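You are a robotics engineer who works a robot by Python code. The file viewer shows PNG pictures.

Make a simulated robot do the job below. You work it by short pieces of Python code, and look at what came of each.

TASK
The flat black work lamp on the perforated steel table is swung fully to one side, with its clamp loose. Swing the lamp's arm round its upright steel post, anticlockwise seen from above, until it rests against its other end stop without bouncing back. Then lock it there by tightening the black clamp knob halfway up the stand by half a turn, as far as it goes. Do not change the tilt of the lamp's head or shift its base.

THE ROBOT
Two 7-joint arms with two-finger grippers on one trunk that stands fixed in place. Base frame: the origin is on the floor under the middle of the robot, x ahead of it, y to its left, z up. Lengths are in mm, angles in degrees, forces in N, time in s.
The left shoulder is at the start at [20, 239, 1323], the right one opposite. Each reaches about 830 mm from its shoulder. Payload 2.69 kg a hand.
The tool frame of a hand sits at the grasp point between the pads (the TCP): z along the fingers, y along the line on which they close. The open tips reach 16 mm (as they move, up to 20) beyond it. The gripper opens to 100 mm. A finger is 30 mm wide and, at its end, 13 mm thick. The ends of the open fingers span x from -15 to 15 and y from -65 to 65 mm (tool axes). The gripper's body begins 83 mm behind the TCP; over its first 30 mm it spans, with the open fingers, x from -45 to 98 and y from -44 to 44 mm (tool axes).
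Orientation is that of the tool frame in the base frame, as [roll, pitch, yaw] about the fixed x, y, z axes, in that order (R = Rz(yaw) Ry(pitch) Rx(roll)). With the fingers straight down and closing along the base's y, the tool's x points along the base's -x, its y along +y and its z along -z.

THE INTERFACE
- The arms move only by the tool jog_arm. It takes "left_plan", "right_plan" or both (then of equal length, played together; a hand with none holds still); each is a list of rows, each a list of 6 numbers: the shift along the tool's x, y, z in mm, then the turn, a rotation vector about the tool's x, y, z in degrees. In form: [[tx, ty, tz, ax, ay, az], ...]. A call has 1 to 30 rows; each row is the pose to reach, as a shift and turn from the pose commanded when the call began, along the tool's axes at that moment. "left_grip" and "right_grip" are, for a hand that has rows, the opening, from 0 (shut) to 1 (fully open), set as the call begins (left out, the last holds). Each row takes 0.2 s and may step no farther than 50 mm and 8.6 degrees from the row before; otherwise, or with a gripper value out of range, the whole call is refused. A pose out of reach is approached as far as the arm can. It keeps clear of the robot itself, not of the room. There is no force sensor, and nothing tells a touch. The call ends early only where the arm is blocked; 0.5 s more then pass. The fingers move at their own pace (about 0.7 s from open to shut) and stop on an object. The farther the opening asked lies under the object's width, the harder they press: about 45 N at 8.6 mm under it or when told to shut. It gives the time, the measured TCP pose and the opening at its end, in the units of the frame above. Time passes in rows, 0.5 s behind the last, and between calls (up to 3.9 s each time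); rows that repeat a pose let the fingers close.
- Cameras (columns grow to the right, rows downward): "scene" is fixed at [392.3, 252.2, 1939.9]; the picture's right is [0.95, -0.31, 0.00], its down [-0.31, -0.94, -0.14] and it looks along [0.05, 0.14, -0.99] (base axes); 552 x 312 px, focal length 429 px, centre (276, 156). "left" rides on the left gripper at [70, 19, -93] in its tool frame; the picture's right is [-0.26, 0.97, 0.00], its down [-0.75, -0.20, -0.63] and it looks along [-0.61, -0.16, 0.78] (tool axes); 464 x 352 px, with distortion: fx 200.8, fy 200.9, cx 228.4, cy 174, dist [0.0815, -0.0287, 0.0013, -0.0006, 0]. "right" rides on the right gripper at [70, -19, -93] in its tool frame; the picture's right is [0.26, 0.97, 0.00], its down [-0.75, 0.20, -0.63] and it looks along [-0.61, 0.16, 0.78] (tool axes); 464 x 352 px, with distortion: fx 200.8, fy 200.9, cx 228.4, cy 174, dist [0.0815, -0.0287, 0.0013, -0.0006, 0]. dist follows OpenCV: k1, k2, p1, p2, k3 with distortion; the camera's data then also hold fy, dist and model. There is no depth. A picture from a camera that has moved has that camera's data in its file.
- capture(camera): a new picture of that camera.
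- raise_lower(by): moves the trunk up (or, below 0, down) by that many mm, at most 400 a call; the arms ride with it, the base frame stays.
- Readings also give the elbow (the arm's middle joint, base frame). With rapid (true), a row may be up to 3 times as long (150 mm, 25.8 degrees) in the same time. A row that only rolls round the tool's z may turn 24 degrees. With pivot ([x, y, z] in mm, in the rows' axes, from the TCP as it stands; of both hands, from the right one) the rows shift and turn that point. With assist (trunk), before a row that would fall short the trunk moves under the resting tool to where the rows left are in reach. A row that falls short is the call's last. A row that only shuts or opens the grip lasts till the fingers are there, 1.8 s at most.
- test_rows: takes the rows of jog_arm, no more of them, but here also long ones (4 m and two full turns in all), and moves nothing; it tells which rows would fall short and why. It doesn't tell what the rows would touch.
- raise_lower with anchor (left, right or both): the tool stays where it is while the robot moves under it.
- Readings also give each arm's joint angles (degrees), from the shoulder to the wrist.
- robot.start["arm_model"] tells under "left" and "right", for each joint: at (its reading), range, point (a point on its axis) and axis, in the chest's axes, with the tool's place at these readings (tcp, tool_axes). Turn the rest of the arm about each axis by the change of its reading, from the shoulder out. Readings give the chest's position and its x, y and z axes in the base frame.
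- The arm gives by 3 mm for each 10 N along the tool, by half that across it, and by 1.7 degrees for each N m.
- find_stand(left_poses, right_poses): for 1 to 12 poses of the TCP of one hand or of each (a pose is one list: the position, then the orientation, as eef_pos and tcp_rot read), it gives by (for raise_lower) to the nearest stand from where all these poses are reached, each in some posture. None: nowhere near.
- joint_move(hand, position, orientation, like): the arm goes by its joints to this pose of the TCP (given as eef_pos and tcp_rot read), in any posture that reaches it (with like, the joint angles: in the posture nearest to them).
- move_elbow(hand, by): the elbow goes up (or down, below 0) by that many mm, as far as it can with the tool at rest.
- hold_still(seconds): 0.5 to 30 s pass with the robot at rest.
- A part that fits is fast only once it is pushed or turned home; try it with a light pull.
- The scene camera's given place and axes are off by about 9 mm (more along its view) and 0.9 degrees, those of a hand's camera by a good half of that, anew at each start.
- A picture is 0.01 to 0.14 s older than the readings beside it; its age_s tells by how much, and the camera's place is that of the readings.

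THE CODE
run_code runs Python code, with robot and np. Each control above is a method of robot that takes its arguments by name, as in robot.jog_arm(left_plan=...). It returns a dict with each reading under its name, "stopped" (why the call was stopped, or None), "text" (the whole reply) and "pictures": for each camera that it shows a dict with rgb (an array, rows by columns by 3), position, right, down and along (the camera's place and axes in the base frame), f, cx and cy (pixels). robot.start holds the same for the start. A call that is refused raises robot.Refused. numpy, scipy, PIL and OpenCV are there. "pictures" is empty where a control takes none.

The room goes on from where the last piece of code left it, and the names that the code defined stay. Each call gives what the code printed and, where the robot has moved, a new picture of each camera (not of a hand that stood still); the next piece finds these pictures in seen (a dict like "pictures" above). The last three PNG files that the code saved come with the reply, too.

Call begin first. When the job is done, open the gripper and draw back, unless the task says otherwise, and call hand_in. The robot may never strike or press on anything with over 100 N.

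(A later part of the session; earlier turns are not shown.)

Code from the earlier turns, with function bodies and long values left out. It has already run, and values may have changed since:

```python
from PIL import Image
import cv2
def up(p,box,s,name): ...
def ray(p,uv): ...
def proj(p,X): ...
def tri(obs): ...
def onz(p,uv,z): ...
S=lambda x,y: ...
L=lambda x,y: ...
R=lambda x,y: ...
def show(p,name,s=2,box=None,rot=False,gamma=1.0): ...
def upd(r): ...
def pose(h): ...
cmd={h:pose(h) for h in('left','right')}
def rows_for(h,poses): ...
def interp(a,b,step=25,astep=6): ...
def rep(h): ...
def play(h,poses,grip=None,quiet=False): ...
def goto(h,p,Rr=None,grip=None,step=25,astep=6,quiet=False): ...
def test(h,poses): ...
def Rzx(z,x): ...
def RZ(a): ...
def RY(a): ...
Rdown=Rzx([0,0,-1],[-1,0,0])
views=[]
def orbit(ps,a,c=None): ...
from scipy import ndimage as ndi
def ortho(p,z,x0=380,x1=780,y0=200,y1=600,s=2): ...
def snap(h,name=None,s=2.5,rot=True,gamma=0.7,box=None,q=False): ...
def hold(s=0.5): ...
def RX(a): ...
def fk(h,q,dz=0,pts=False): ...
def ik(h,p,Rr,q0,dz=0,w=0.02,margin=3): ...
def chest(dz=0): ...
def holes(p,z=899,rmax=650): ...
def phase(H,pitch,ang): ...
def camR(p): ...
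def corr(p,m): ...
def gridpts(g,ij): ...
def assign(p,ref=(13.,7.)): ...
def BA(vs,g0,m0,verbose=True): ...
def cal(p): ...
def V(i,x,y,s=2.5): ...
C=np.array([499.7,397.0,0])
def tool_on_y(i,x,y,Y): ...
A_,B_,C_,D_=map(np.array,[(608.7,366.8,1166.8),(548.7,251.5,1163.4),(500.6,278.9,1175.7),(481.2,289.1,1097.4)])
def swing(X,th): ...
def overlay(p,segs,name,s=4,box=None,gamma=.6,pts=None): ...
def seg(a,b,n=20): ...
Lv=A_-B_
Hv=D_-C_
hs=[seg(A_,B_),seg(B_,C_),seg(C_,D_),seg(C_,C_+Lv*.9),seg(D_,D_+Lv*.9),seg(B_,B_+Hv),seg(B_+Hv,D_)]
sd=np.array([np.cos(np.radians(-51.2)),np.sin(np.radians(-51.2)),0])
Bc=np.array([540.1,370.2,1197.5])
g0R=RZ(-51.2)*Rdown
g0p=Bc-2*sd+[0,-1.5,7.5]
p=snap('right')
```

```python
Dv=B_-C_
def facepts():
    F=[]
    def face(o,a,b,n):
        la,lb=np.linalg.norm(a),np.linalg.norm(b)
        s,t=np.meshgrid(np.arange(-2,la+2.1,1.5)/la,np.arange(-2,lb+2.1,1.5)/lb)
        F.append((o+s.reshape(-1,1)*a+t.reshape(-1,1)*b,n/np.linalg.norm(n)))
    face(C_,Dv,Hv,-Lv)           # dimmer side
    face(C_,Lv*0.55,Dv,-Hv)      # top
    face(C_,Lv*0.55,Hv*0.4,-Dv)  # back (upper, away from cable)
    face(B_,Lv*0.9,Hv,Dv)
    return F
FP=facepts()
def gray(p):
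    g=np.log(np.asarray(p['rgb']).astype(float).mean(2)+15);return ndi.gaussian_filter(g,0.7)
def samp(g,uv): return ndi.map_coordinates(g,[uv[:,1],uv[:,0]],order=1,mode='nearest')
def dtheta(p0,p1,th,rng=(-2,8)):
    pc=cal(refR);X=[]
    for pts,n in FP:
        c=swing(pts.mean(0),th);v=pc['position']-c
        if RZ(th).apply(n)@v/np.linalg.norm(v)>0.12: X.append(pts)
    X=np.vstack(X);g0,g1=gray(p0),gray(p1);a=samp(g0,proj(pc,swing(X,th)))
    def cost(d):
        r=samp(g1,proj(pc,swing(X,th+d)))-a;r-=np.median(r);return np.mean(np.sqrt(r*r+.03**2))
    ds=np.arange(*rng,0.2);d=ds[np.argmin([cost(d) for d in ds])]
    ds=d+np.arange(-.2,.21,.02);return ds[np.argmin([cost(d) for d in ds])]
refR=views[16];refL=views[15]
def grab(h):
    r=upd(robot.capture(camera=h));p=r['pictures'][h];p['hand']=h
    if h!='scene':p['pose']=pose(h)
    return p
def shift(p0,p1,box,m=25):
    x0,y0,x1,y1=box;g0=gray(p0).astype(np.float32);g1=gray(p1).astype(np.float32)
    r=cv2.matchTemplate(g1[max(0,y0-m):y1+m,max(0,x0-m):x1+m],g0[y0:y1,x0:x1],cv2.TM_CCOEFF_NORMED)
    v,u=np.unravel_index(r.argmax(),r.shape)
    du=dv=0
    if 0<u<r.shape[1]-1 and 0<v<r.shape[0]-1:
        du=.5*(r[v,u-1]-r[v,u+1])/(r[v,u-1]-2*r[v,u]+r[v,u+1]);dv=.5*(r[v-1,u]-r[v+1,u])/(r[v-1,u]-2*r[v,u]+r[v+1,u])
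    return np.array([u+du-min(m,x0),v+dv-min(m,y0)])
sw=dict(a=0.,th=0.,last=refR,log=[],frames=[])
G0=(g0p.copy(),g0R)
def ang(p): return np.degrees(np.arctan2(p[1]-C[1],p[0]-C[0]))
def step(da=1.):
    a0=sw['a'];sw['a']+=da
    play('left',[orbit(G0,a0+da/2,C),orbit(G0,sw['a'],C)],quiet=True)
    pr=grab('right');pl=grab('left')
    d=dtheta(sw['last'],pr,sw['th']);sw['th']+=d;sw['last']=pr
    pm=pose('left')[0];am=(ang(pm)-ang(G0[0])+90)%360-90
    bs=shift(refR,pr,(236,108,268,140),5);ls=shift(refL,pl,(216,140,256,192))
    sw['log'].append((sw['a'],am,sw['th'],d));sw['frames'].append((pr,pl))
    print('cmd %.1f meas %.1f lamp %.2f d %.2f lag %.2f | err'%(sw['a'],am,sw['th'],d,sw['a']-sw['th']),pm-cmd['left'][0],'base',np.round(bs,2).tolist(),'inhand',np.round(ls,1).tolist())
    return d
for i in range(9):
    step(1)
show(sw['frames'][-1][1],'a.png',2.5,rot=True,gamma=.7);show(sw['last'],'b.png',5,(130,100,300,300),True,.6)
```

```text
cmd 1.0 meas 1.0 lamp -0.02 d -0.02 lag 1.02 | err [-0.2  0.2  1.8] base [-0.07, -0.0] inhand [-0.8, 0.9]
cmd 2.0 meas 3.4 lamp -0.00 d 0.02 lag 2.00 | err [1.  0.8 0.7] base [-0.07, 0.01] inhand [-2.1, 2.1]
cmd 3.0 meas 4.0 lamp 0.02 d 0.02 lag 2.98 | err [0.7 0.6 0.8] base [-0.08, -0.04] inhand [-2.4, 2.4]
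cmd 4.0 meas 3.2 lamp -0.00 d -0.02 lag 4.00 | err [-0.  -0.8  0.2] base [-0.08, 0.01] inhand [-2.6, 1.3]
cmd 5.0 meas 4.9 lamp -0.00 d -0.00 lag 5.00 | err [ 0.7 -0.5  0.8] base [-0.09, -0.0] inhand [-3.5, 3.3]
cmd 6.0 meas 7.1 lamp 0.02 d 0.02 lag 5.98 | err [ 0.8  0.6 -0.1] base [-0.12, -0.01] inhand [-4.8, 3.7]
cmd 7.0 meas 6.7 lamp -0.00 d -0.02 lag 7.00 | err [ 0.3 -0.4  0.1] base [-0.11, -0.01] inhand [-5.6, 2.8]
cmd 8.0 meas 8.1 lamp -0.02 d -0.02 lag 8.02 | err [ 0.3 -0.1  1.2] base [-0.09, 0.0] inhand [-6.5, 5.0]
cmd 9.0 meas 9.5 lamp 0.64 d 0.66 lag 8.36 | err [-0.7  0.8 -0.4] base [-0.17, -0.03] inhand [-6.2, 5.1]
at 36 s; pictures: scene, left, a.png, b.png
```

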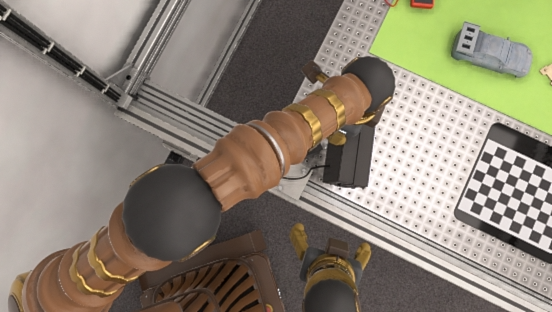

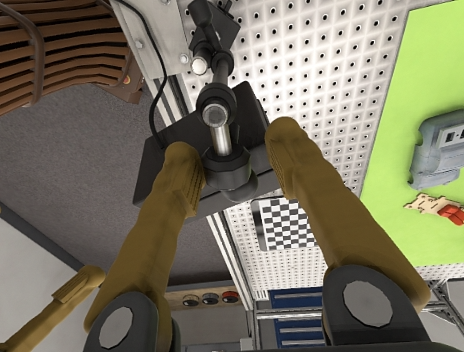

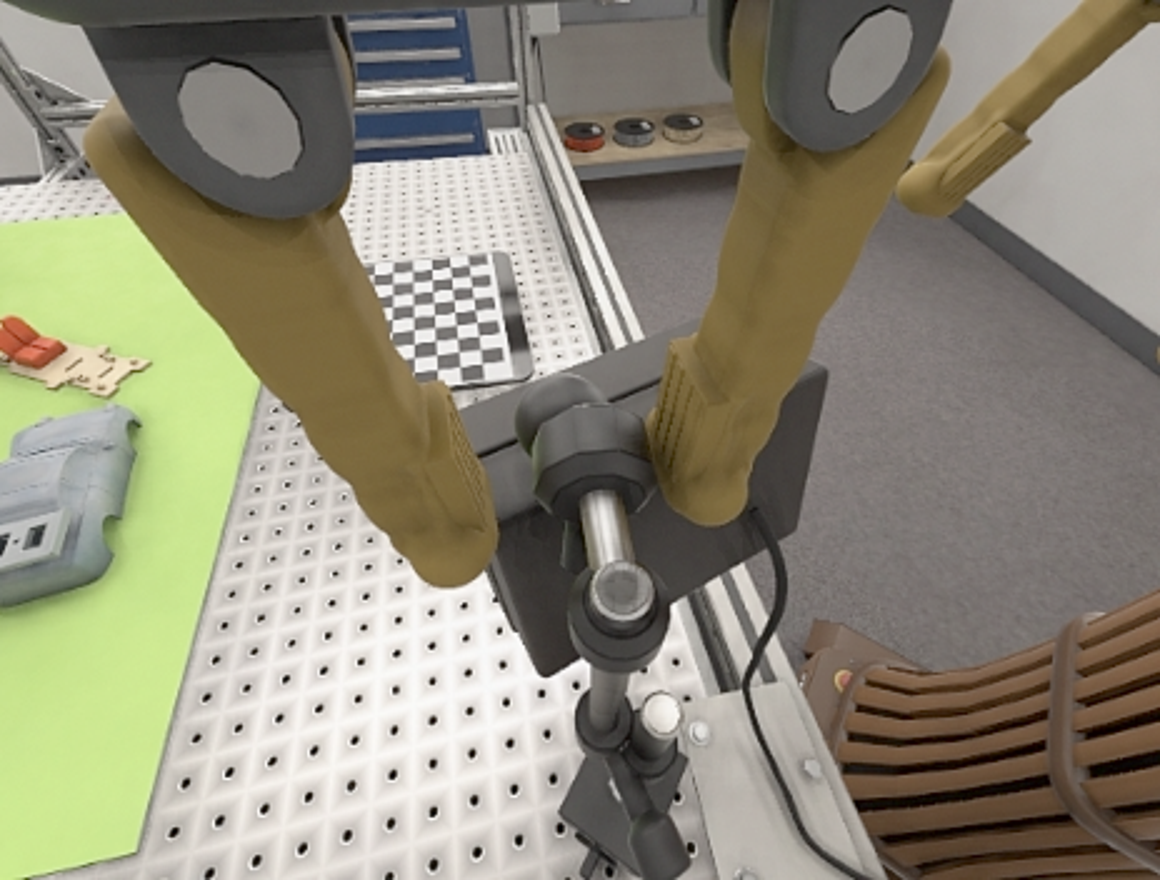

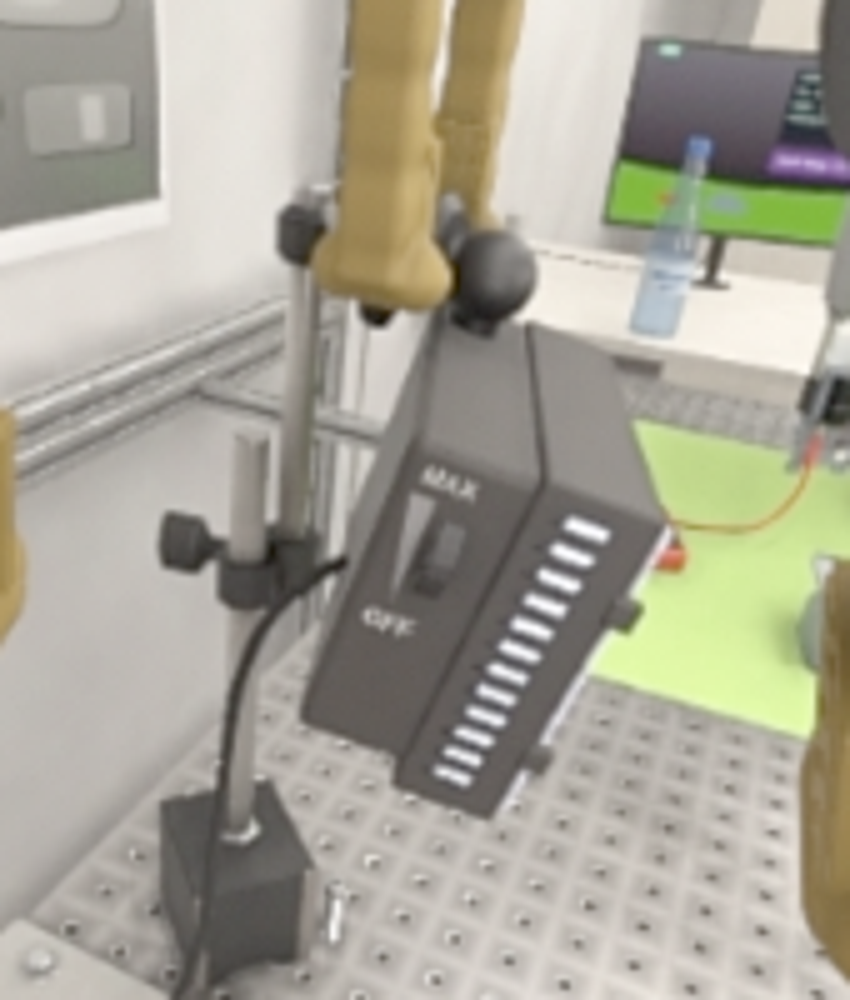

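```python
def run(n):
    for i in range(n):
        step(1)
        ds=[l[3] for l in sw['log']]
        if sum(ds[-2:])<0.6 or sum(ds[-3:])<1.2 and sw['a']>11: print('lamp not following');break
    show(sw['frames'][-1][1],'a.png',2.5,rot=True,gamma=.7)
    overlay(sw['last'],[swing(s,sw['th']) for s in hs],'b.png',5,(110,100,300,300))
run(20)
```

```text
cmd 10.0 meas 11.4 lamp 1.92 d 1.28 lag 8.08 | err [0.5 1.  0.4] base [-0.19, -0.02] inhand [-6.7, 3.8]
cmd 11.0 meas 10.9 lamp 2.92 d 1.00 lag 8.08 | err [-0.  -0.1 -0.2] base [-0.26, -0.05] inhand [-6.6, 4.0]
cmd 12.0 meas 12.8 lamp 4.10 d 1.18 lag 7.90 | err [ 0.7  0.4 -0.7] base [-0.29, -0.06] inhand [-6.8, 3.1]
cmd 13.0 meas 13.1 lamp 4.96 d 0.86 lag 8.04 | err [ 0.9 -0.3  0.3] base [-0.21, -0.05] inhand [-6.6, 3.4]
cmd 14.0 meas 15.3 lamp 6.20 d 1.24 lag 7.80 | err [ 1.1  0.8 -1.3] base [-0.23, -0.04] inhand [-6.6, 4.0]
cmd 15.0 meas 15.8 lamp 7.40 d 1.20 lag 7.60 | err [1.1 0.3 1. ] base [-0.23, -0.0] inhand [-6.8, 3.9]
cmd 16.0 meas 18.0 lamp 8.58 d 1.18 lag 7.42 | err [1.6 1.2 0.5] base [-0.16, 0.04] inhand [-7.0, 3.6]
cmd 17.0 meas 18.4 lamp 9.28 d 0.70 lag 7.72 | err [0.3 1.1 0. ] base [-0.16, 0.02] inhand [-6.3, 4.4]
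cmd 18.0 meas 19.2 lamp 10.78 d 1.50 lag 7.22 | err [1.  0.7 1.3] base [-0.16, 0.05] inhand [-7.0, 3.6]
cmd 19.0 meas 19.6 lamp 11.88 d 1.10 lag 7.12 | err [0.7 0.3 1.3] base [-0.14, 0.06] inhand [-6.9, 3.7]
cmd 20.0 meas 19.7 lamp 12.18 d 0.30 lag 7.82 | err [ 0.5 -0.4  1.4] base [-0.19, 0.09] inhand [-6.3, 3.4]
cmd 21.0 meas 21.3 lamp 13.86 d 1.68 lag 7.14 | err [0.9 0.  1.6] base [-0.1, 0.17] inhand [-7.1, 2.7]
cmd 22.0 meas 22.3 lamp 14.36 d 0.50 lag 7.64 | err [ 1.4 -0.1 -0.8] base [-0.12, 0.14] inhand [-6.8, 3.4]
cmd 23.0 meas 21.2 lamp 14.76 d 0.40 lag 8.24 | err [ 0.5 -1.7  1. ] base [-0.12, 0.13] inhand [-6.3, 3.4]
cmd 24.0 meas 25.8 lamp 17.00 d 2.24 lag 7.00 | err [1.8 1.2 0.5] base [-0.1, 0.07] inhand [-7.2, 3.4]
cmd 25.0 meas 25.7 lamp 17.04 d 0.04 lag 7.96 | err [1.4 0.4 0.5] base [-0.09, 0.1] inhand [-6.5, 3.4]
cmd 26.0 meas 26.4 lamp 18.14 d 1.10 lag 7.86 | err [1.3 0.2 0.7] base [-0.09, 0.16] inhand [-6.5, 2.9]
cmd 27.0 meas 26.0 lamp 19.04 d 0.90 lag 7.96 | err [ 0.5 -0.9  0. ] base [-0.05, 0.2] inhand [-6.6, 3.1]
cmd 28.0 meas 27.9 lamp 20.02 d 0.98 lag 7.98 | err [ 1.1 -0.2  0.9] base [-0.02, 0.19] inhand [-6.4, 3.3]
cmd 29.0 meas 29.4 lamp 21.58 d 1.56 lag 7.42 | err [1.  0.2 1.3] base [-0.03, 0.22] inhand [-6.9, 3.4]
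at 51 s; pictures: scene, left, a.png, b.png
```

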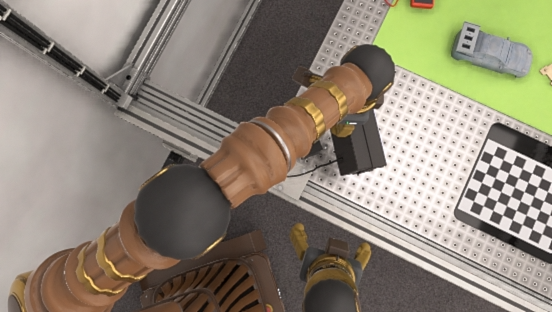

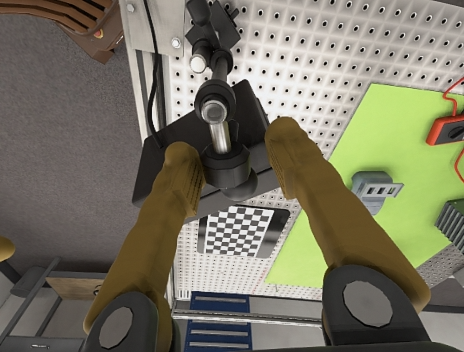

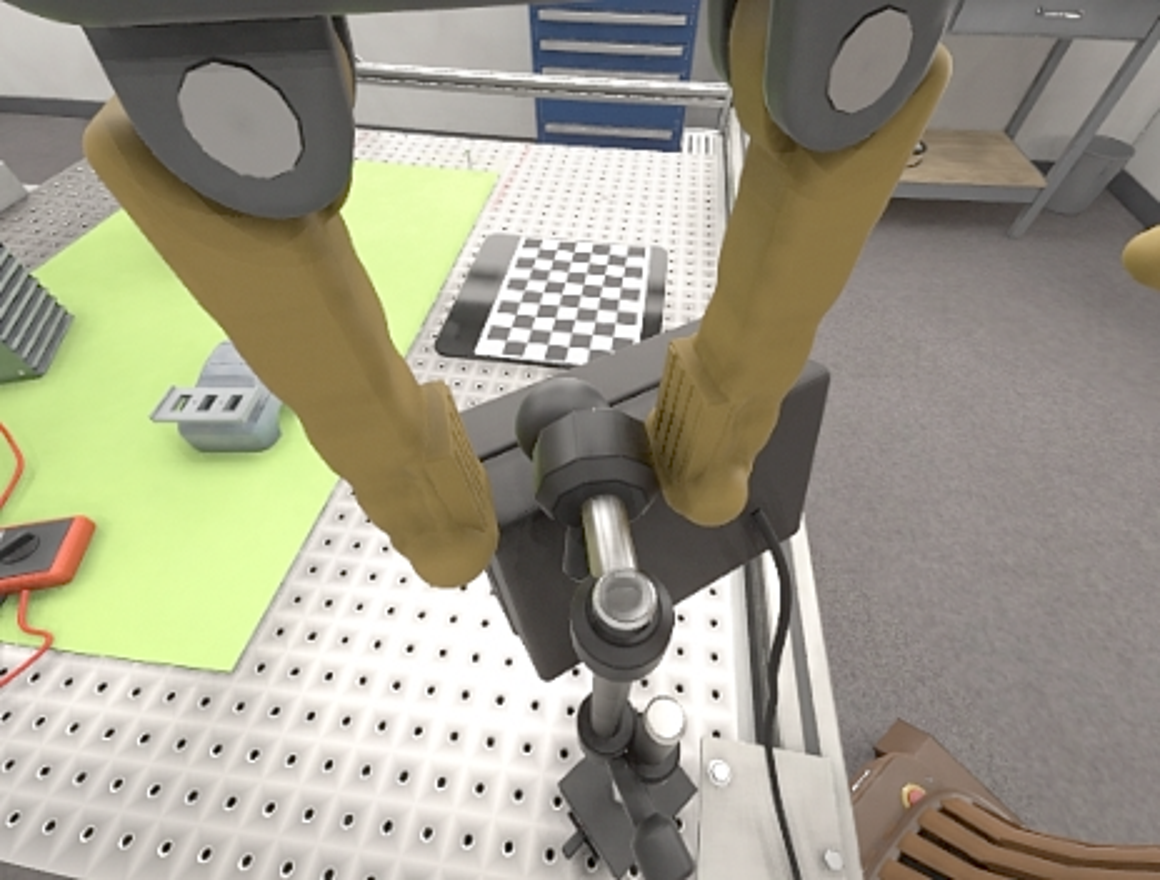

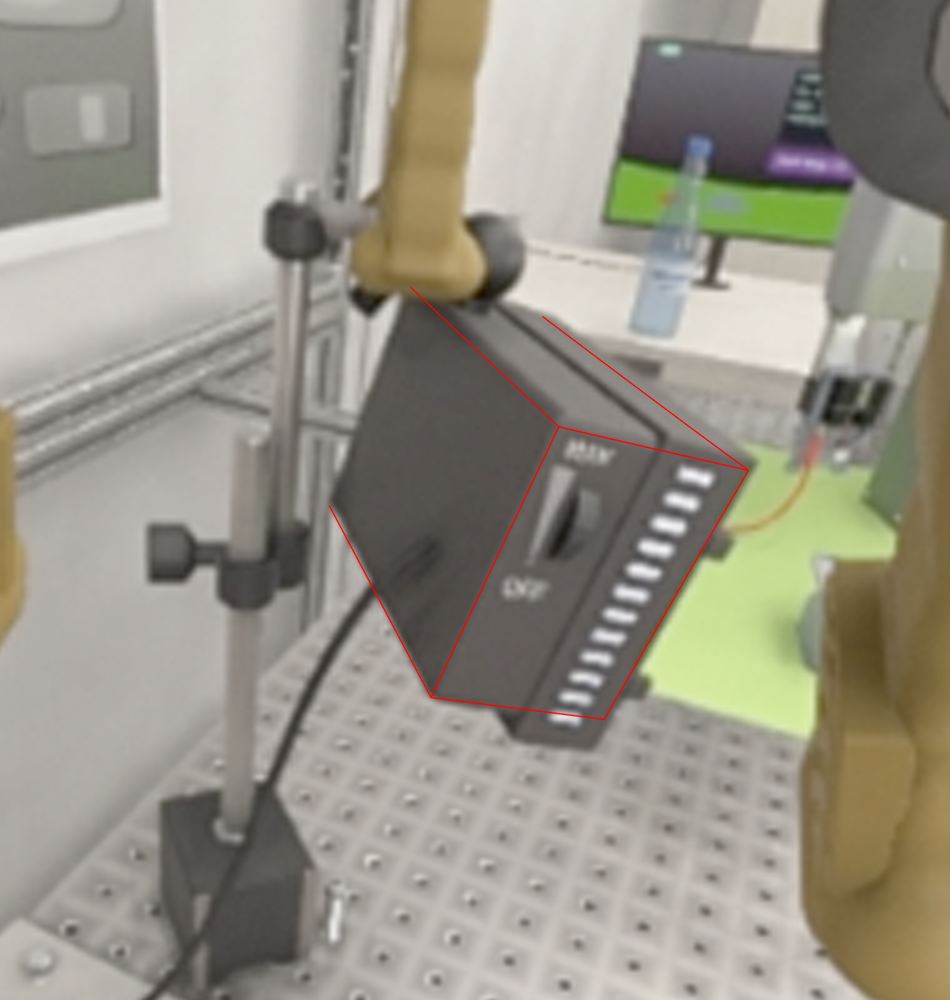

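```python
run(20)
show(sw['last'],'c.png',2.5,rot=True,gamma=.7)
```

```text
cmd 30.0 meas 29.3 lamp 22.60 d 1.02 lag 7.40 | err [ 1.8 -0.7 -1.2] base [0.01, 0.21] inhand [-6.9, 3.6]
cmd 31.0 meas 31.6 lamp 23.62 d 1.02 lag 7.38 | err [ 1.5  0.5 -0.1] base [0.07, 0.21] inhand [-6.8, 3.8]
cmd 32.0 meas 30.6 lamp 24.56 d 0.94 lag 7.44 | err [ 1.7 -1.3  0.9] base [0.05, 0.19] inhand [-7.1, 3.3]
cmd 33.0 meas 32.5 lamp 26.12 d 1.56 lag 6.88 | err [ 0.5 -0.4  0.6] base [0.02, 0.24] inhand [-7.1, 3.5]
cmd 34.0 meas 32.9 lamp 26.66 d 0.54 lag 7.34 | err [ 0.4 -0.9  0.7] base [-0.03, 0.21] inhand [-6.7, 3.5]
cmd 35.0 meas 35.6 lamp 28.10 d 1.44 lag 6.90 | err [2.6 0.6 0.4] base [-0.07, 0.08] inhand [-7.1, 3.2]
cmd 36.0 meas 35.6 lamp 28.16 d 0.06 lag 7.84 | err [ 2.2 -0.3  0.7] base [-0.07, 0.11] inhand [-6.6, 3.4]
cmd 37.0 meas 37.6 lamp 30.54 d 2.38 lag 6.46 | err [1.5 0.6 1. ] base [-0.13, 0.05] inhand [-7.2, 2.6]
cmd 38.0 meas 37.7 lamp 30.60 d 0.06 lag 7.40 | err [ 1.4 -0.1  0.5] base [-0.16, 0.05] inhand [-6.6, 3.3]
cmd 39.0 meas 39.3 lamp 31.96 d 1.36 lag 7.04 | err [ 2.   0.4 -0.4] base [-0.16, 0.03] inhand [-7.5, 2.2]
cmd 40.0 meas 40.1 lamp 33.12 d 1.16 lag 6.88 | err [1.6 0.2 0.5] base [-0.15, 0.02] inhand [-7.5, 2.4]
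cmd 41.0 meas 41.0 lamp 33.98 d 0.86 lag 7.02 | err [1.1 0.1 0.8] base [-0.22, -0.05] inhand [-7.0, 1.6]
cmd 42.0 meas 41.6 lamp 35.36 d 1.38 lag 6.64 | err [ 2.6 -0.   0.3] base [-0.28, -0.06] inhand [-7.2, 1.9]
cmd 43.0 meas 42.3 lamp 36.64 d 1.28 lag 6.36 | err [ 2.5 -0.2  0.1] base [-0.26, -0.07] inhand [-7.5, 2.0]
cmd 44.0 meas 44.1 lamp 36.70 d 0.06 lag 7.30 | err [ 1.9  0.4 -0.4] base [-0.28, -0.06] inhand [-6.9, 2.7]
cmd 45.0 meas 43.7 lamp 37.92 d 1.22 lag 7.08 | err [ 2.1 -0.8 -0.5] base [-0.24, -0.01] inhand [-7.2, 1.5]
cmd 46.0 meas 45.3 lamp 39.30 d 1.38 lag 6.70 | err [3. 0. 0.] base [-0.28, -0.02] inhand [-7.3, 2.3]
cmd 47.0 meas 47.3 lamp 40.44 d 1.14 lag 6.56 | err [ 1.3  0.6 -0.3] base [-0.25, -0.01] inhand [-7.8, 2.5]
cmd 48.0 meas 47.3 lamp 40.44 d -0.00 lag 7.56 | err [ 1.1 -0.3  0. ] base [-0.24, -0.0] inhand [-7.1, 2.7]
cmd 49.0 meas 48.3 lamp 41.92 d 1.48 lag 7.08 | err [ 2.1 -0.1  1.3] base [-0.24, 0.02] inhand [-7.1, 2.1]
at 66 s; pictures: scene, left, a.png, b.png, c.png
```

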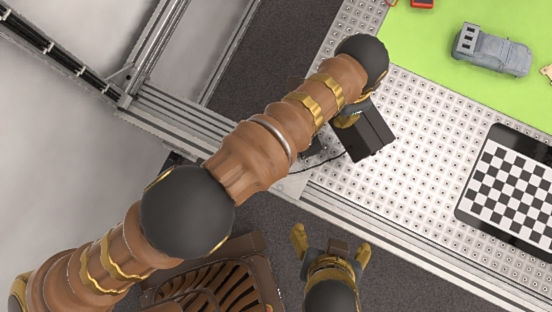

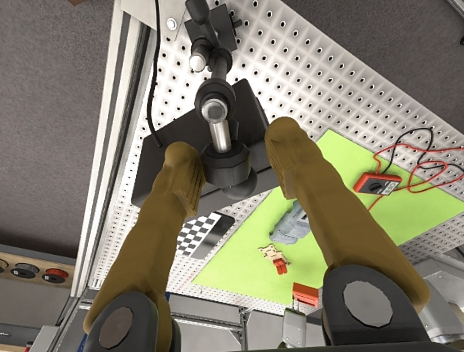

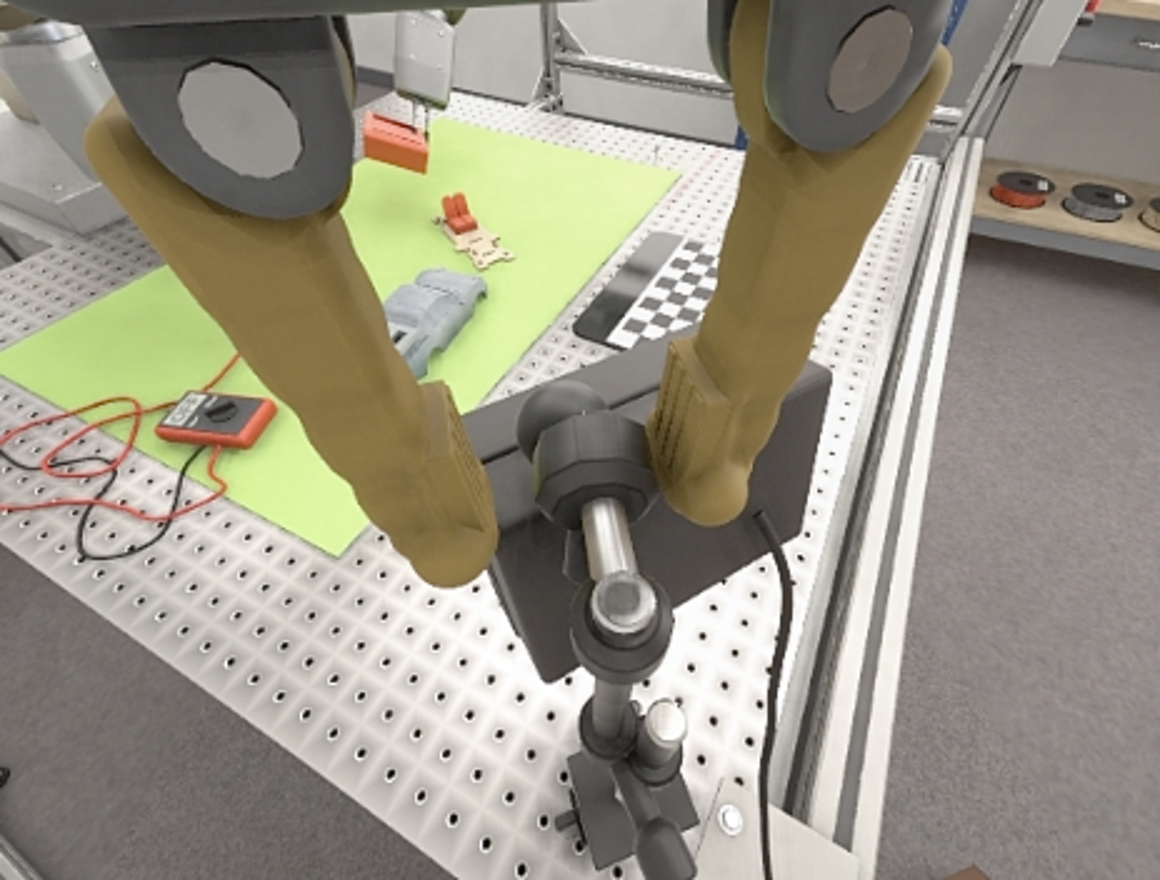

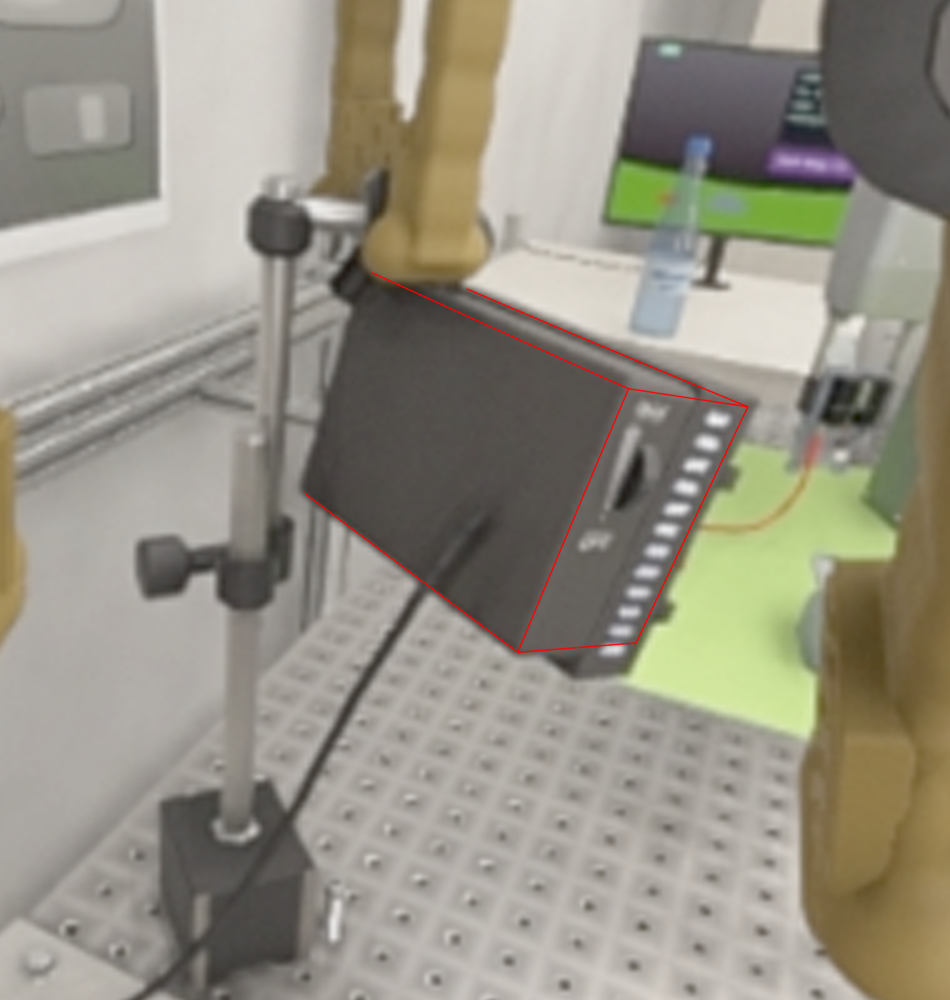

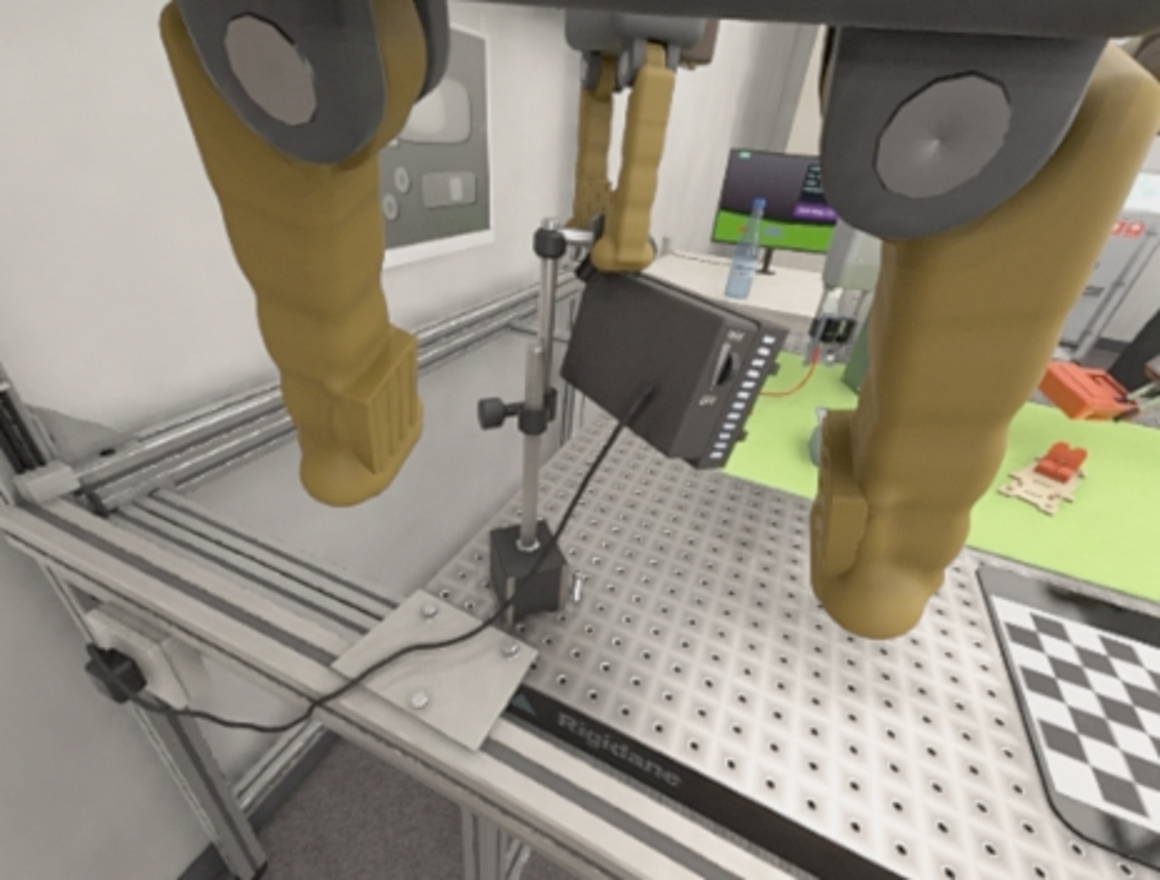

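```python
def face(o,a,b,n):
    la,lb=np.linalg.norm(a),np.linalg.norm(b)
    s,t=np.meshgrid(np.arange(-3,la+3.1,1.5)/la,np.arange(-3,lb+3.1,1.5)/lb)
    return (o+s.reshape(-1,1)*a+t.reshape(-1,1)*b,n/np.linalg.norm(n))
FP.append(face(C_+Hv*0.3+Lv*.75,Lv*0.17,Hv*0.7,-Dv))
FP.append(face(C_,Lv*0.1,Hv,-Dv))
run(20)
```

```text
cmd 50.0 meas 49.2 lamp 42.84 d 0.92 lag 7.16 | err [ 2.1 -0.1  0.6] base [-0.18, 0.08] inhand [-7.3, 1.4]
cmd 51.0 meas 49.8 lamp 43.40 d 0.56 lag 7.60 | err [ 1.9 -0.5  0.6] base [-0.22, 0.03] inhand [-7.1, 1.7]
cmd 52.0 meas 51.8 lamp 44.62 d 1.22 lag 7.38 | err [1.  0.1 0. ] base [-0.22, 0.0] inhand [-7.2, 1.3]
cmd 53.0 meas 51.1 lamp 45.40 d 0.78 lag 7.60 | err [ 2.  -1.1  1.4] base [-0.23, 0.03] inhand [-7.0, 1.4]
cmd 54.0 meas 52.5 lamp 46.80 d 1.40 lag 7.20 | err [ 2.4 -0.6  1.6] base [-0.21, 0.04] inhand [-7.3, 0.6]
cmd 55.0 meas 53.0 lamp 47.46 d 0.66 lag 7.54 | err [ 2.2 -1.   1.7] base [-0.2, 0.26] inhand [-6.9, 0.9]
cmd 56.0 meas 56.7 lamp 48.76 d 1.30 lag 7.24 | err [2.8 1.8 1.3] base [-0.19, 0.03] inhand [-7.4, 0.2]
cmd 57.0 meas 55.6 lamp 49.36 d 0.60 lag 7.64 | err [ 2.7 -0.2  1.1] base [-0.19, 0.13] inhand [-7.2, 1.0]
cmd 58.0 meas 57.3 lamp 50.42 d 1.06 lag 7.58 | err [ 2.4  0.4 -0.4] base [-0.19, 0.07] inhand [-7.4, 1.6]
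cmd 59.0 meas 57.5 lamp 50.54 d 0.12 lag 8.46 | err [ 2.2 -0.4 -0.5] base [-0.2, 0.08] inhand [-6.9, 2.2]
cmd 60.0 meas 58.2 lamp 50.78 d 0.24 lag 9.22 | err [ 2.1 -0.7 -1.8] base [-0.2, 0.1] inhand [-6.7, 2.4]
lamp not following
at 75 s; pictures: scene, left, a.png, b.png
```

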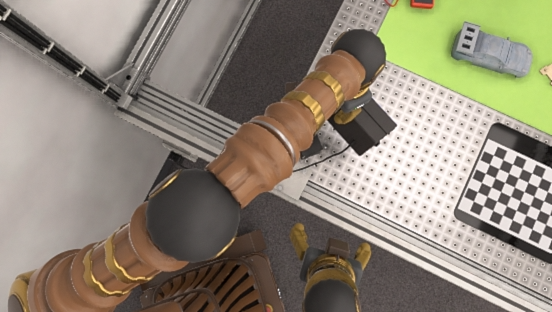

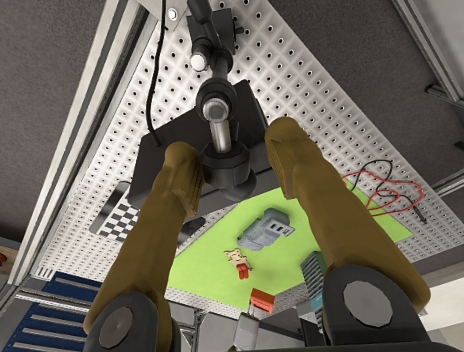

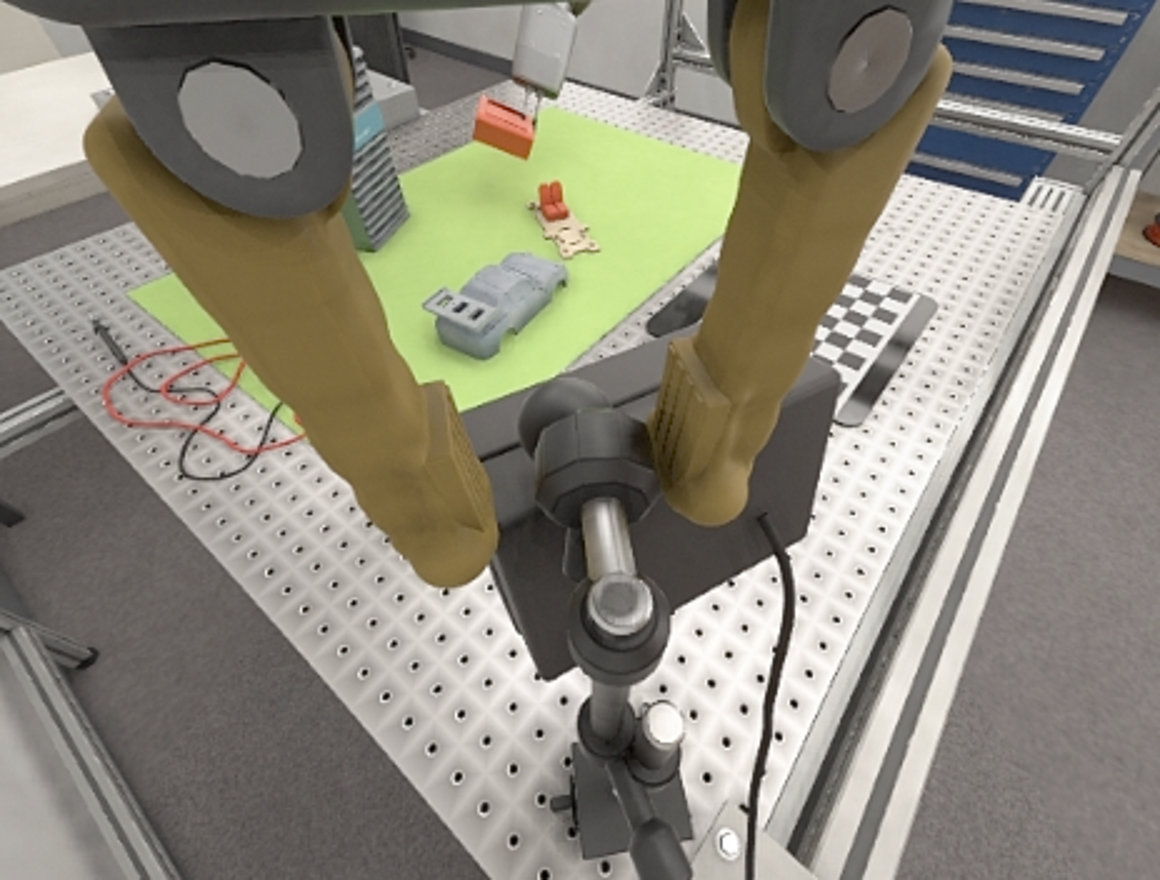

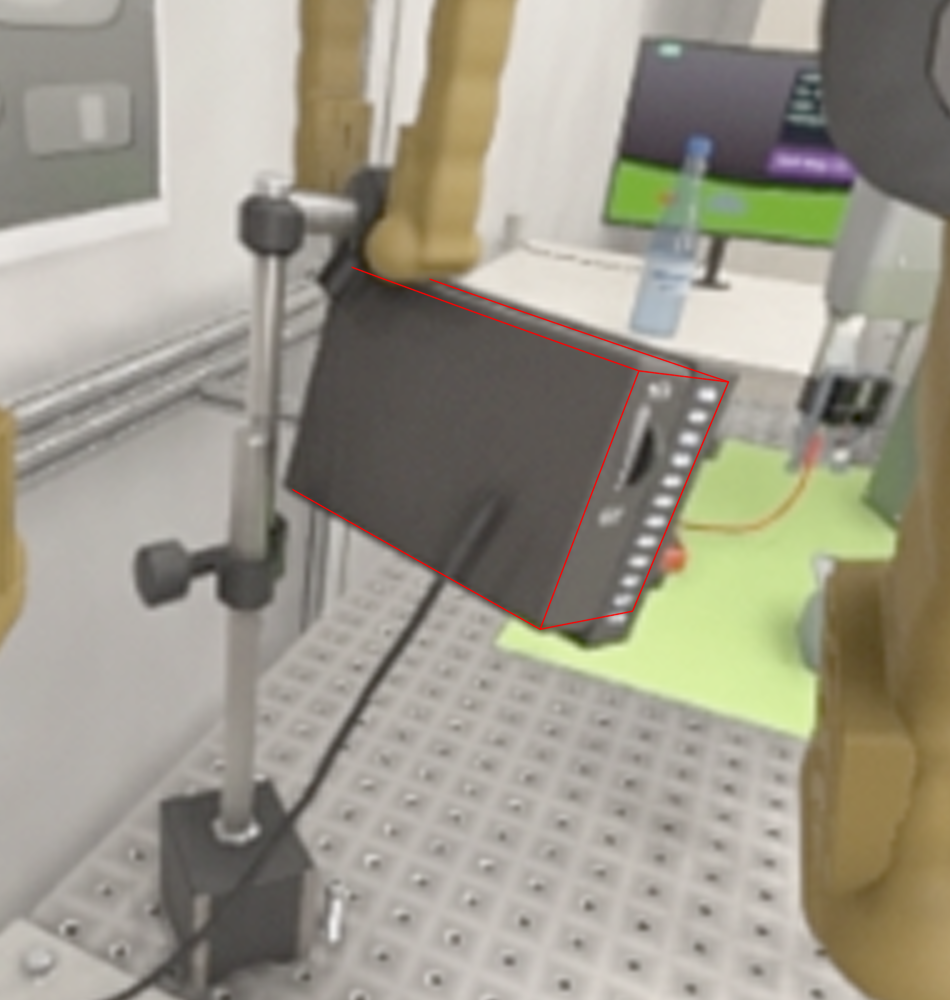

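```python
d=step(1)
if d<0.4: d=step(1)
rep('left')
```

```text
cmd 61.0 meas 61.0 lamp 52.96 d 2.18 lag 8.04 | err [ 1.8  0.9 -0.4] base [-0.17, 0.12] inhand [-7.9, 1.4]
left t 75.7 pos [ 543.9  419.2 1204.6] rot [ 179.8   -0.4 -170.6] w 41.8 err [ 1.8  0.9 -0.4] [ 0.1  0.4 -0.4] 
  j [132.1   5.4 -27.4  70.2  18.7 -64.6 -21.4] elbow [ 274.5  281.3 1518.5]
at 76 s; pictures: scene
```

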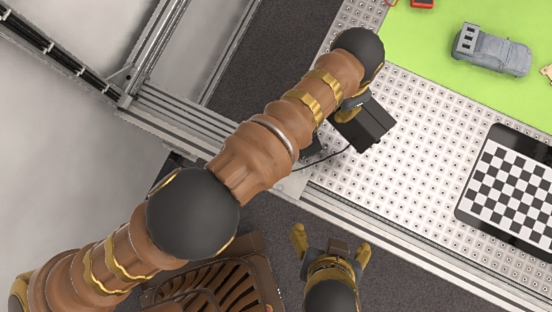

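```python
run(20)
```

```text
cmd 62.0 meas 61.3 lamp 53.14 d 0.18 lag 8.86 | err [ 1.8  0.3 -0.3] base [-0.18, 0.12] inhand [-7.4, 1.6]
cmd 63.0 meas 62.6 lamp 54.66 d 1.52 lag 8.34 | err [ 3.4  1.5 -0.7] base [-0.18, 0.16] inhand [-7.5, 1.1]
cmd 64.0 meas 63.1 lamp 55.70 d 1.04 lag 8.30 | err [ 2.7  0.6 -0.1] base [-0.18, 0.12] inhand [-7.5, 1.6]
cmd 65.0 meas 63.4 lamp 55.96 d 0.26 lag 9.04 | err [2.7 0.  0. ] base [-0.13, 0.14] inhand [-7.0, 1.8]
cmd 66.0 meas 64.0 lamp 57.16 d 1.20 lag 8.84 | err [ 2.7 -0.4  0.2] base [-0.13, 0.21] inhand [-7.2, 1.4]
cmd 67.0 meas 66.3 lamp 58.18 d 1.02 lag 8.82 | err [ 2.6  0.9 -0.3] base [-0.15, 0.15] inhand [-7.8, 2.2]
cmd 68.0 meas 66.2 lamp 58.92 d 0.74 lag 9.08 | err [ 2.6 -0.1  0. ] base [-0.1, 0.22] inhand [-7.7, 1.4]
cmd 69.0 meas 67.8 lamp 59.56 d 0.64 lag 9.44 | err [ 3.4  1.  -1.2] base [-0.11, 0.16] inhand [-7.7, 1.7]
cmd 70.0 meas 68.2 lamp 59.92 d 0.36 lag 10.08 | err [ 3.6  0.7 -1.1] base [-0.11, 0.17] inhand [-7.7, 1.6]
cmd 71.0 meas 70.5 lamp 61.44 d 1.52 lag 9.56 | err [ 3.2  1.8 -0.5] base [-0.14, 0.1] inhand [-8.1, 0.6]
cmd 72.0 meas 70.8 lamp 61.78 d 0.34 lag 10.22 | err [ 3.4  1.2 -0.4] base [-0.13, 0.1] inhand [-7.7, 0.8]
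cmd 73.0 meas 71.2 lamp 62.26 d 0.48 lag 10.74 | err [ 2.7  0.2 -0.3] base [-0.08, 0.18] inhand [-7.1, 0.7]
cmd 74.0 meas 72.7 lamp 63.74 d 1.48 lag 10.26 | err [2.3 0.4 0. ] base [-0.12, 0.17] inhand [-7.1, 1.2]
cmd 75.0 meas 73.5 lamp 64.74 d 1.00 lag 10.26 | err [3.2 1.  0.9] base [-0.14, 0.09] inhand [-7.2, -0.4]
cmd 76.0 meas 74.3 lamp 65.30 d 0.56 lag 10.70 | err [ 3.5  1.1 -0.7] base [-0.11, 0.1] inhand [-7.9, 0.6]
cmd 77.0 meas 75.2 lamp 66.86 d 1.56 lag 10.14 | err [ 3.9  1.5 -0.4] base [-0.09, 0.1] inhand [-7.4, -0.1]
cmd 78.0 meas 76.0 lamp 67.70 d 0.84 lag 10.30 | err [ 4.   1.4 -0.4] base [-0.04, 0.09] inhand [-7.8, 0.3]
cmd 79.0 meas 77.2 lamp 68.08 d 0.38 lag 10.92 | err [ 3.2  1.  -0.3] base [-0.09, -0.01] inhand [-7.3, -0.2]
cmd 80.0 meas 77.6 lamp 68.46 d 0.38 lag 11.54 | err [ 3.4  0.5 -0.2] base [-0.09, -0.01] inhand [-7.4, 0.0]
cmd 81.0 meas 77.6 lamp 69.30 d 0.84 lag 11.70 | err [ 4.2  0.  -0.2] base [-0.08, 0.04] inhand [-7.3, 1.2]
at 91 s; pictures: scene, left, a.png, b.png
```

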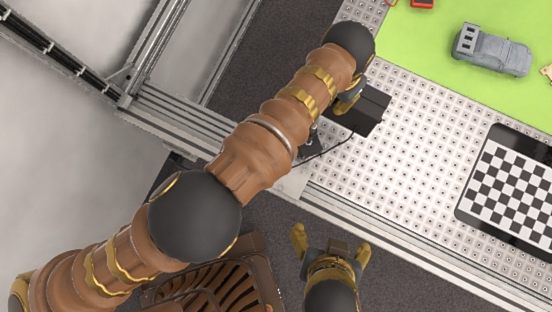

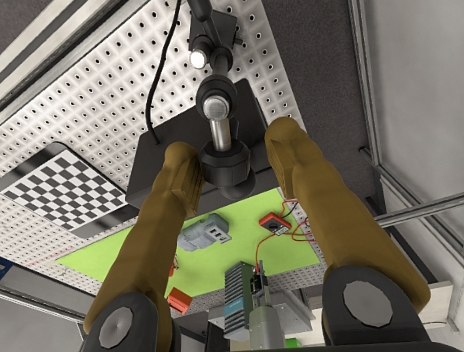

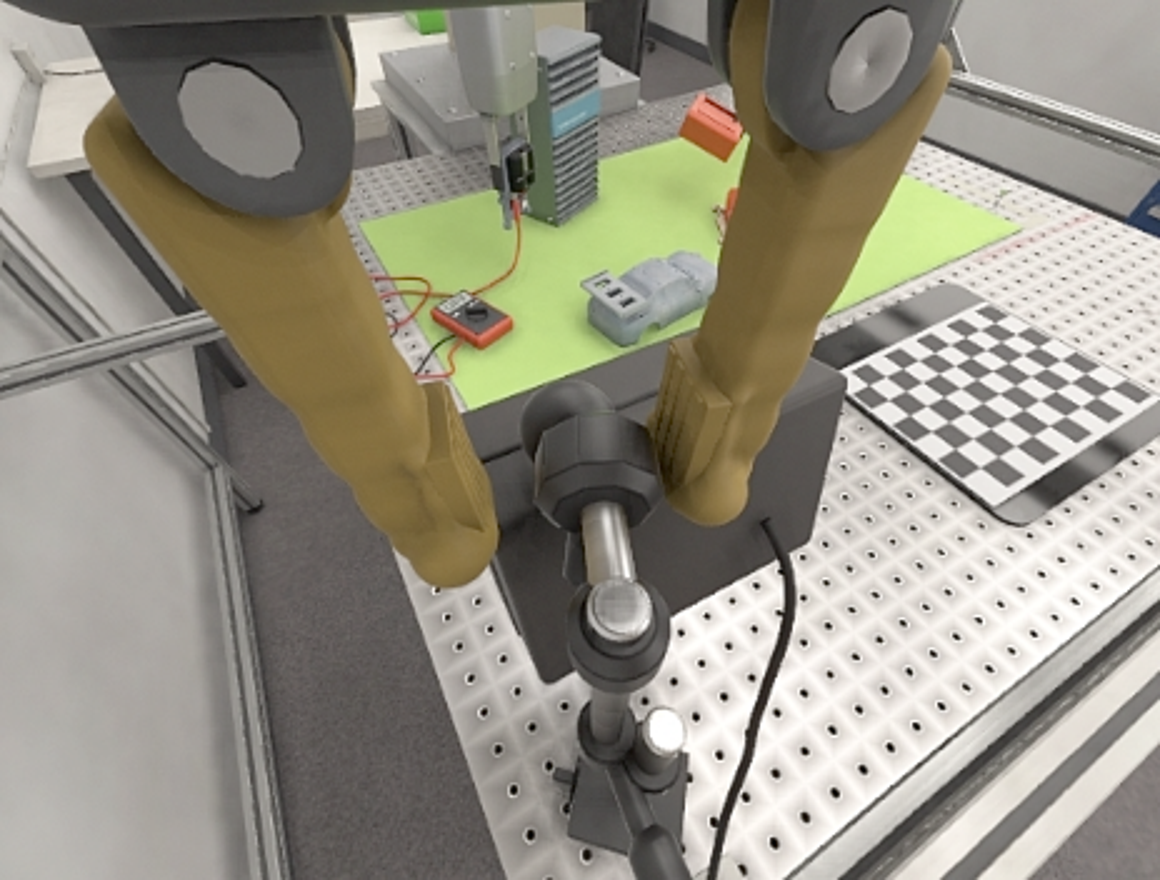

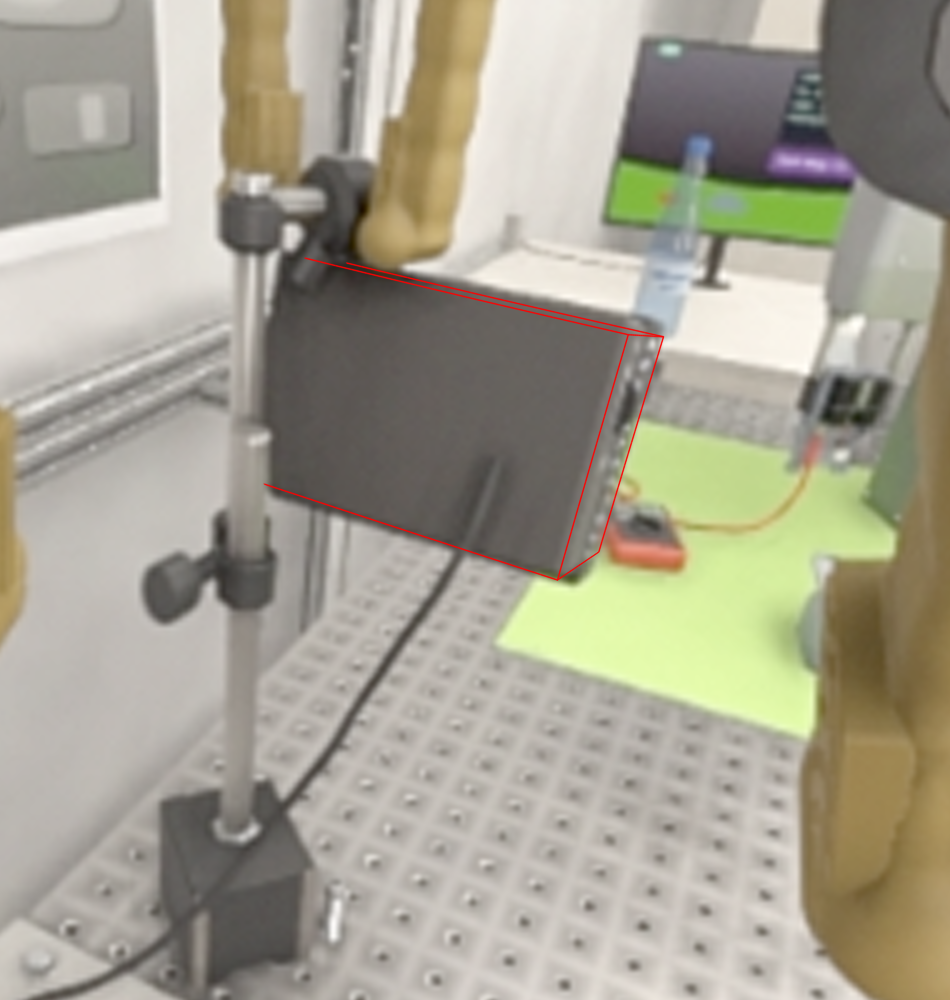

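```python
run(12)
show(sw['last'],'c.png',2.5,rot=True,gamma=.7)
```

```text
cmd 82.0 meas 78.0 lamp 69.68 d 0.38 lag 12.32 | err [ 4.6 -0.2 -0.1] base [-0.04, 0.02] inhand [-6.7, 1.0]
cmd 83.0 meas 79.6 lamp 71.28 d 1.60 lag 11.72 | err [ 5.4  1.5 -1.3] base [0.06, 0.14] inhand [-8.1, -0.5]
cmd 84.0 meas 82.2 lamp 72.20 d 0.92 lag 11.80 | err [ 3.3  1.5 -0.7] base [0.11, 0.15] inhand [-7.6, -0.1]
cmd 85.0 meas 82.4 lamp 72.54 d 0.34 lag 12.46 | err [4.  1.3 0.7] base [0.06, 0.12] inhand [-7.4, 0.0]
cmd 86.0 meas 82.9 lamp 72.86 d 0.32 lag 13.14 | err [4.3 1.  0.7] base [0.02, 0.18] inhand [-7.2, 0.2]
cmd 87.0 meas 83.9 lamp 73.34 d 0.48 lag 13.66 | err [4.6 1.5 0.1] base [0.04, 0.17] inhand [-7.0, 0.3]
lamp not following
at 96 s; pictures: scene, left, a.png, b.png, c.png
```

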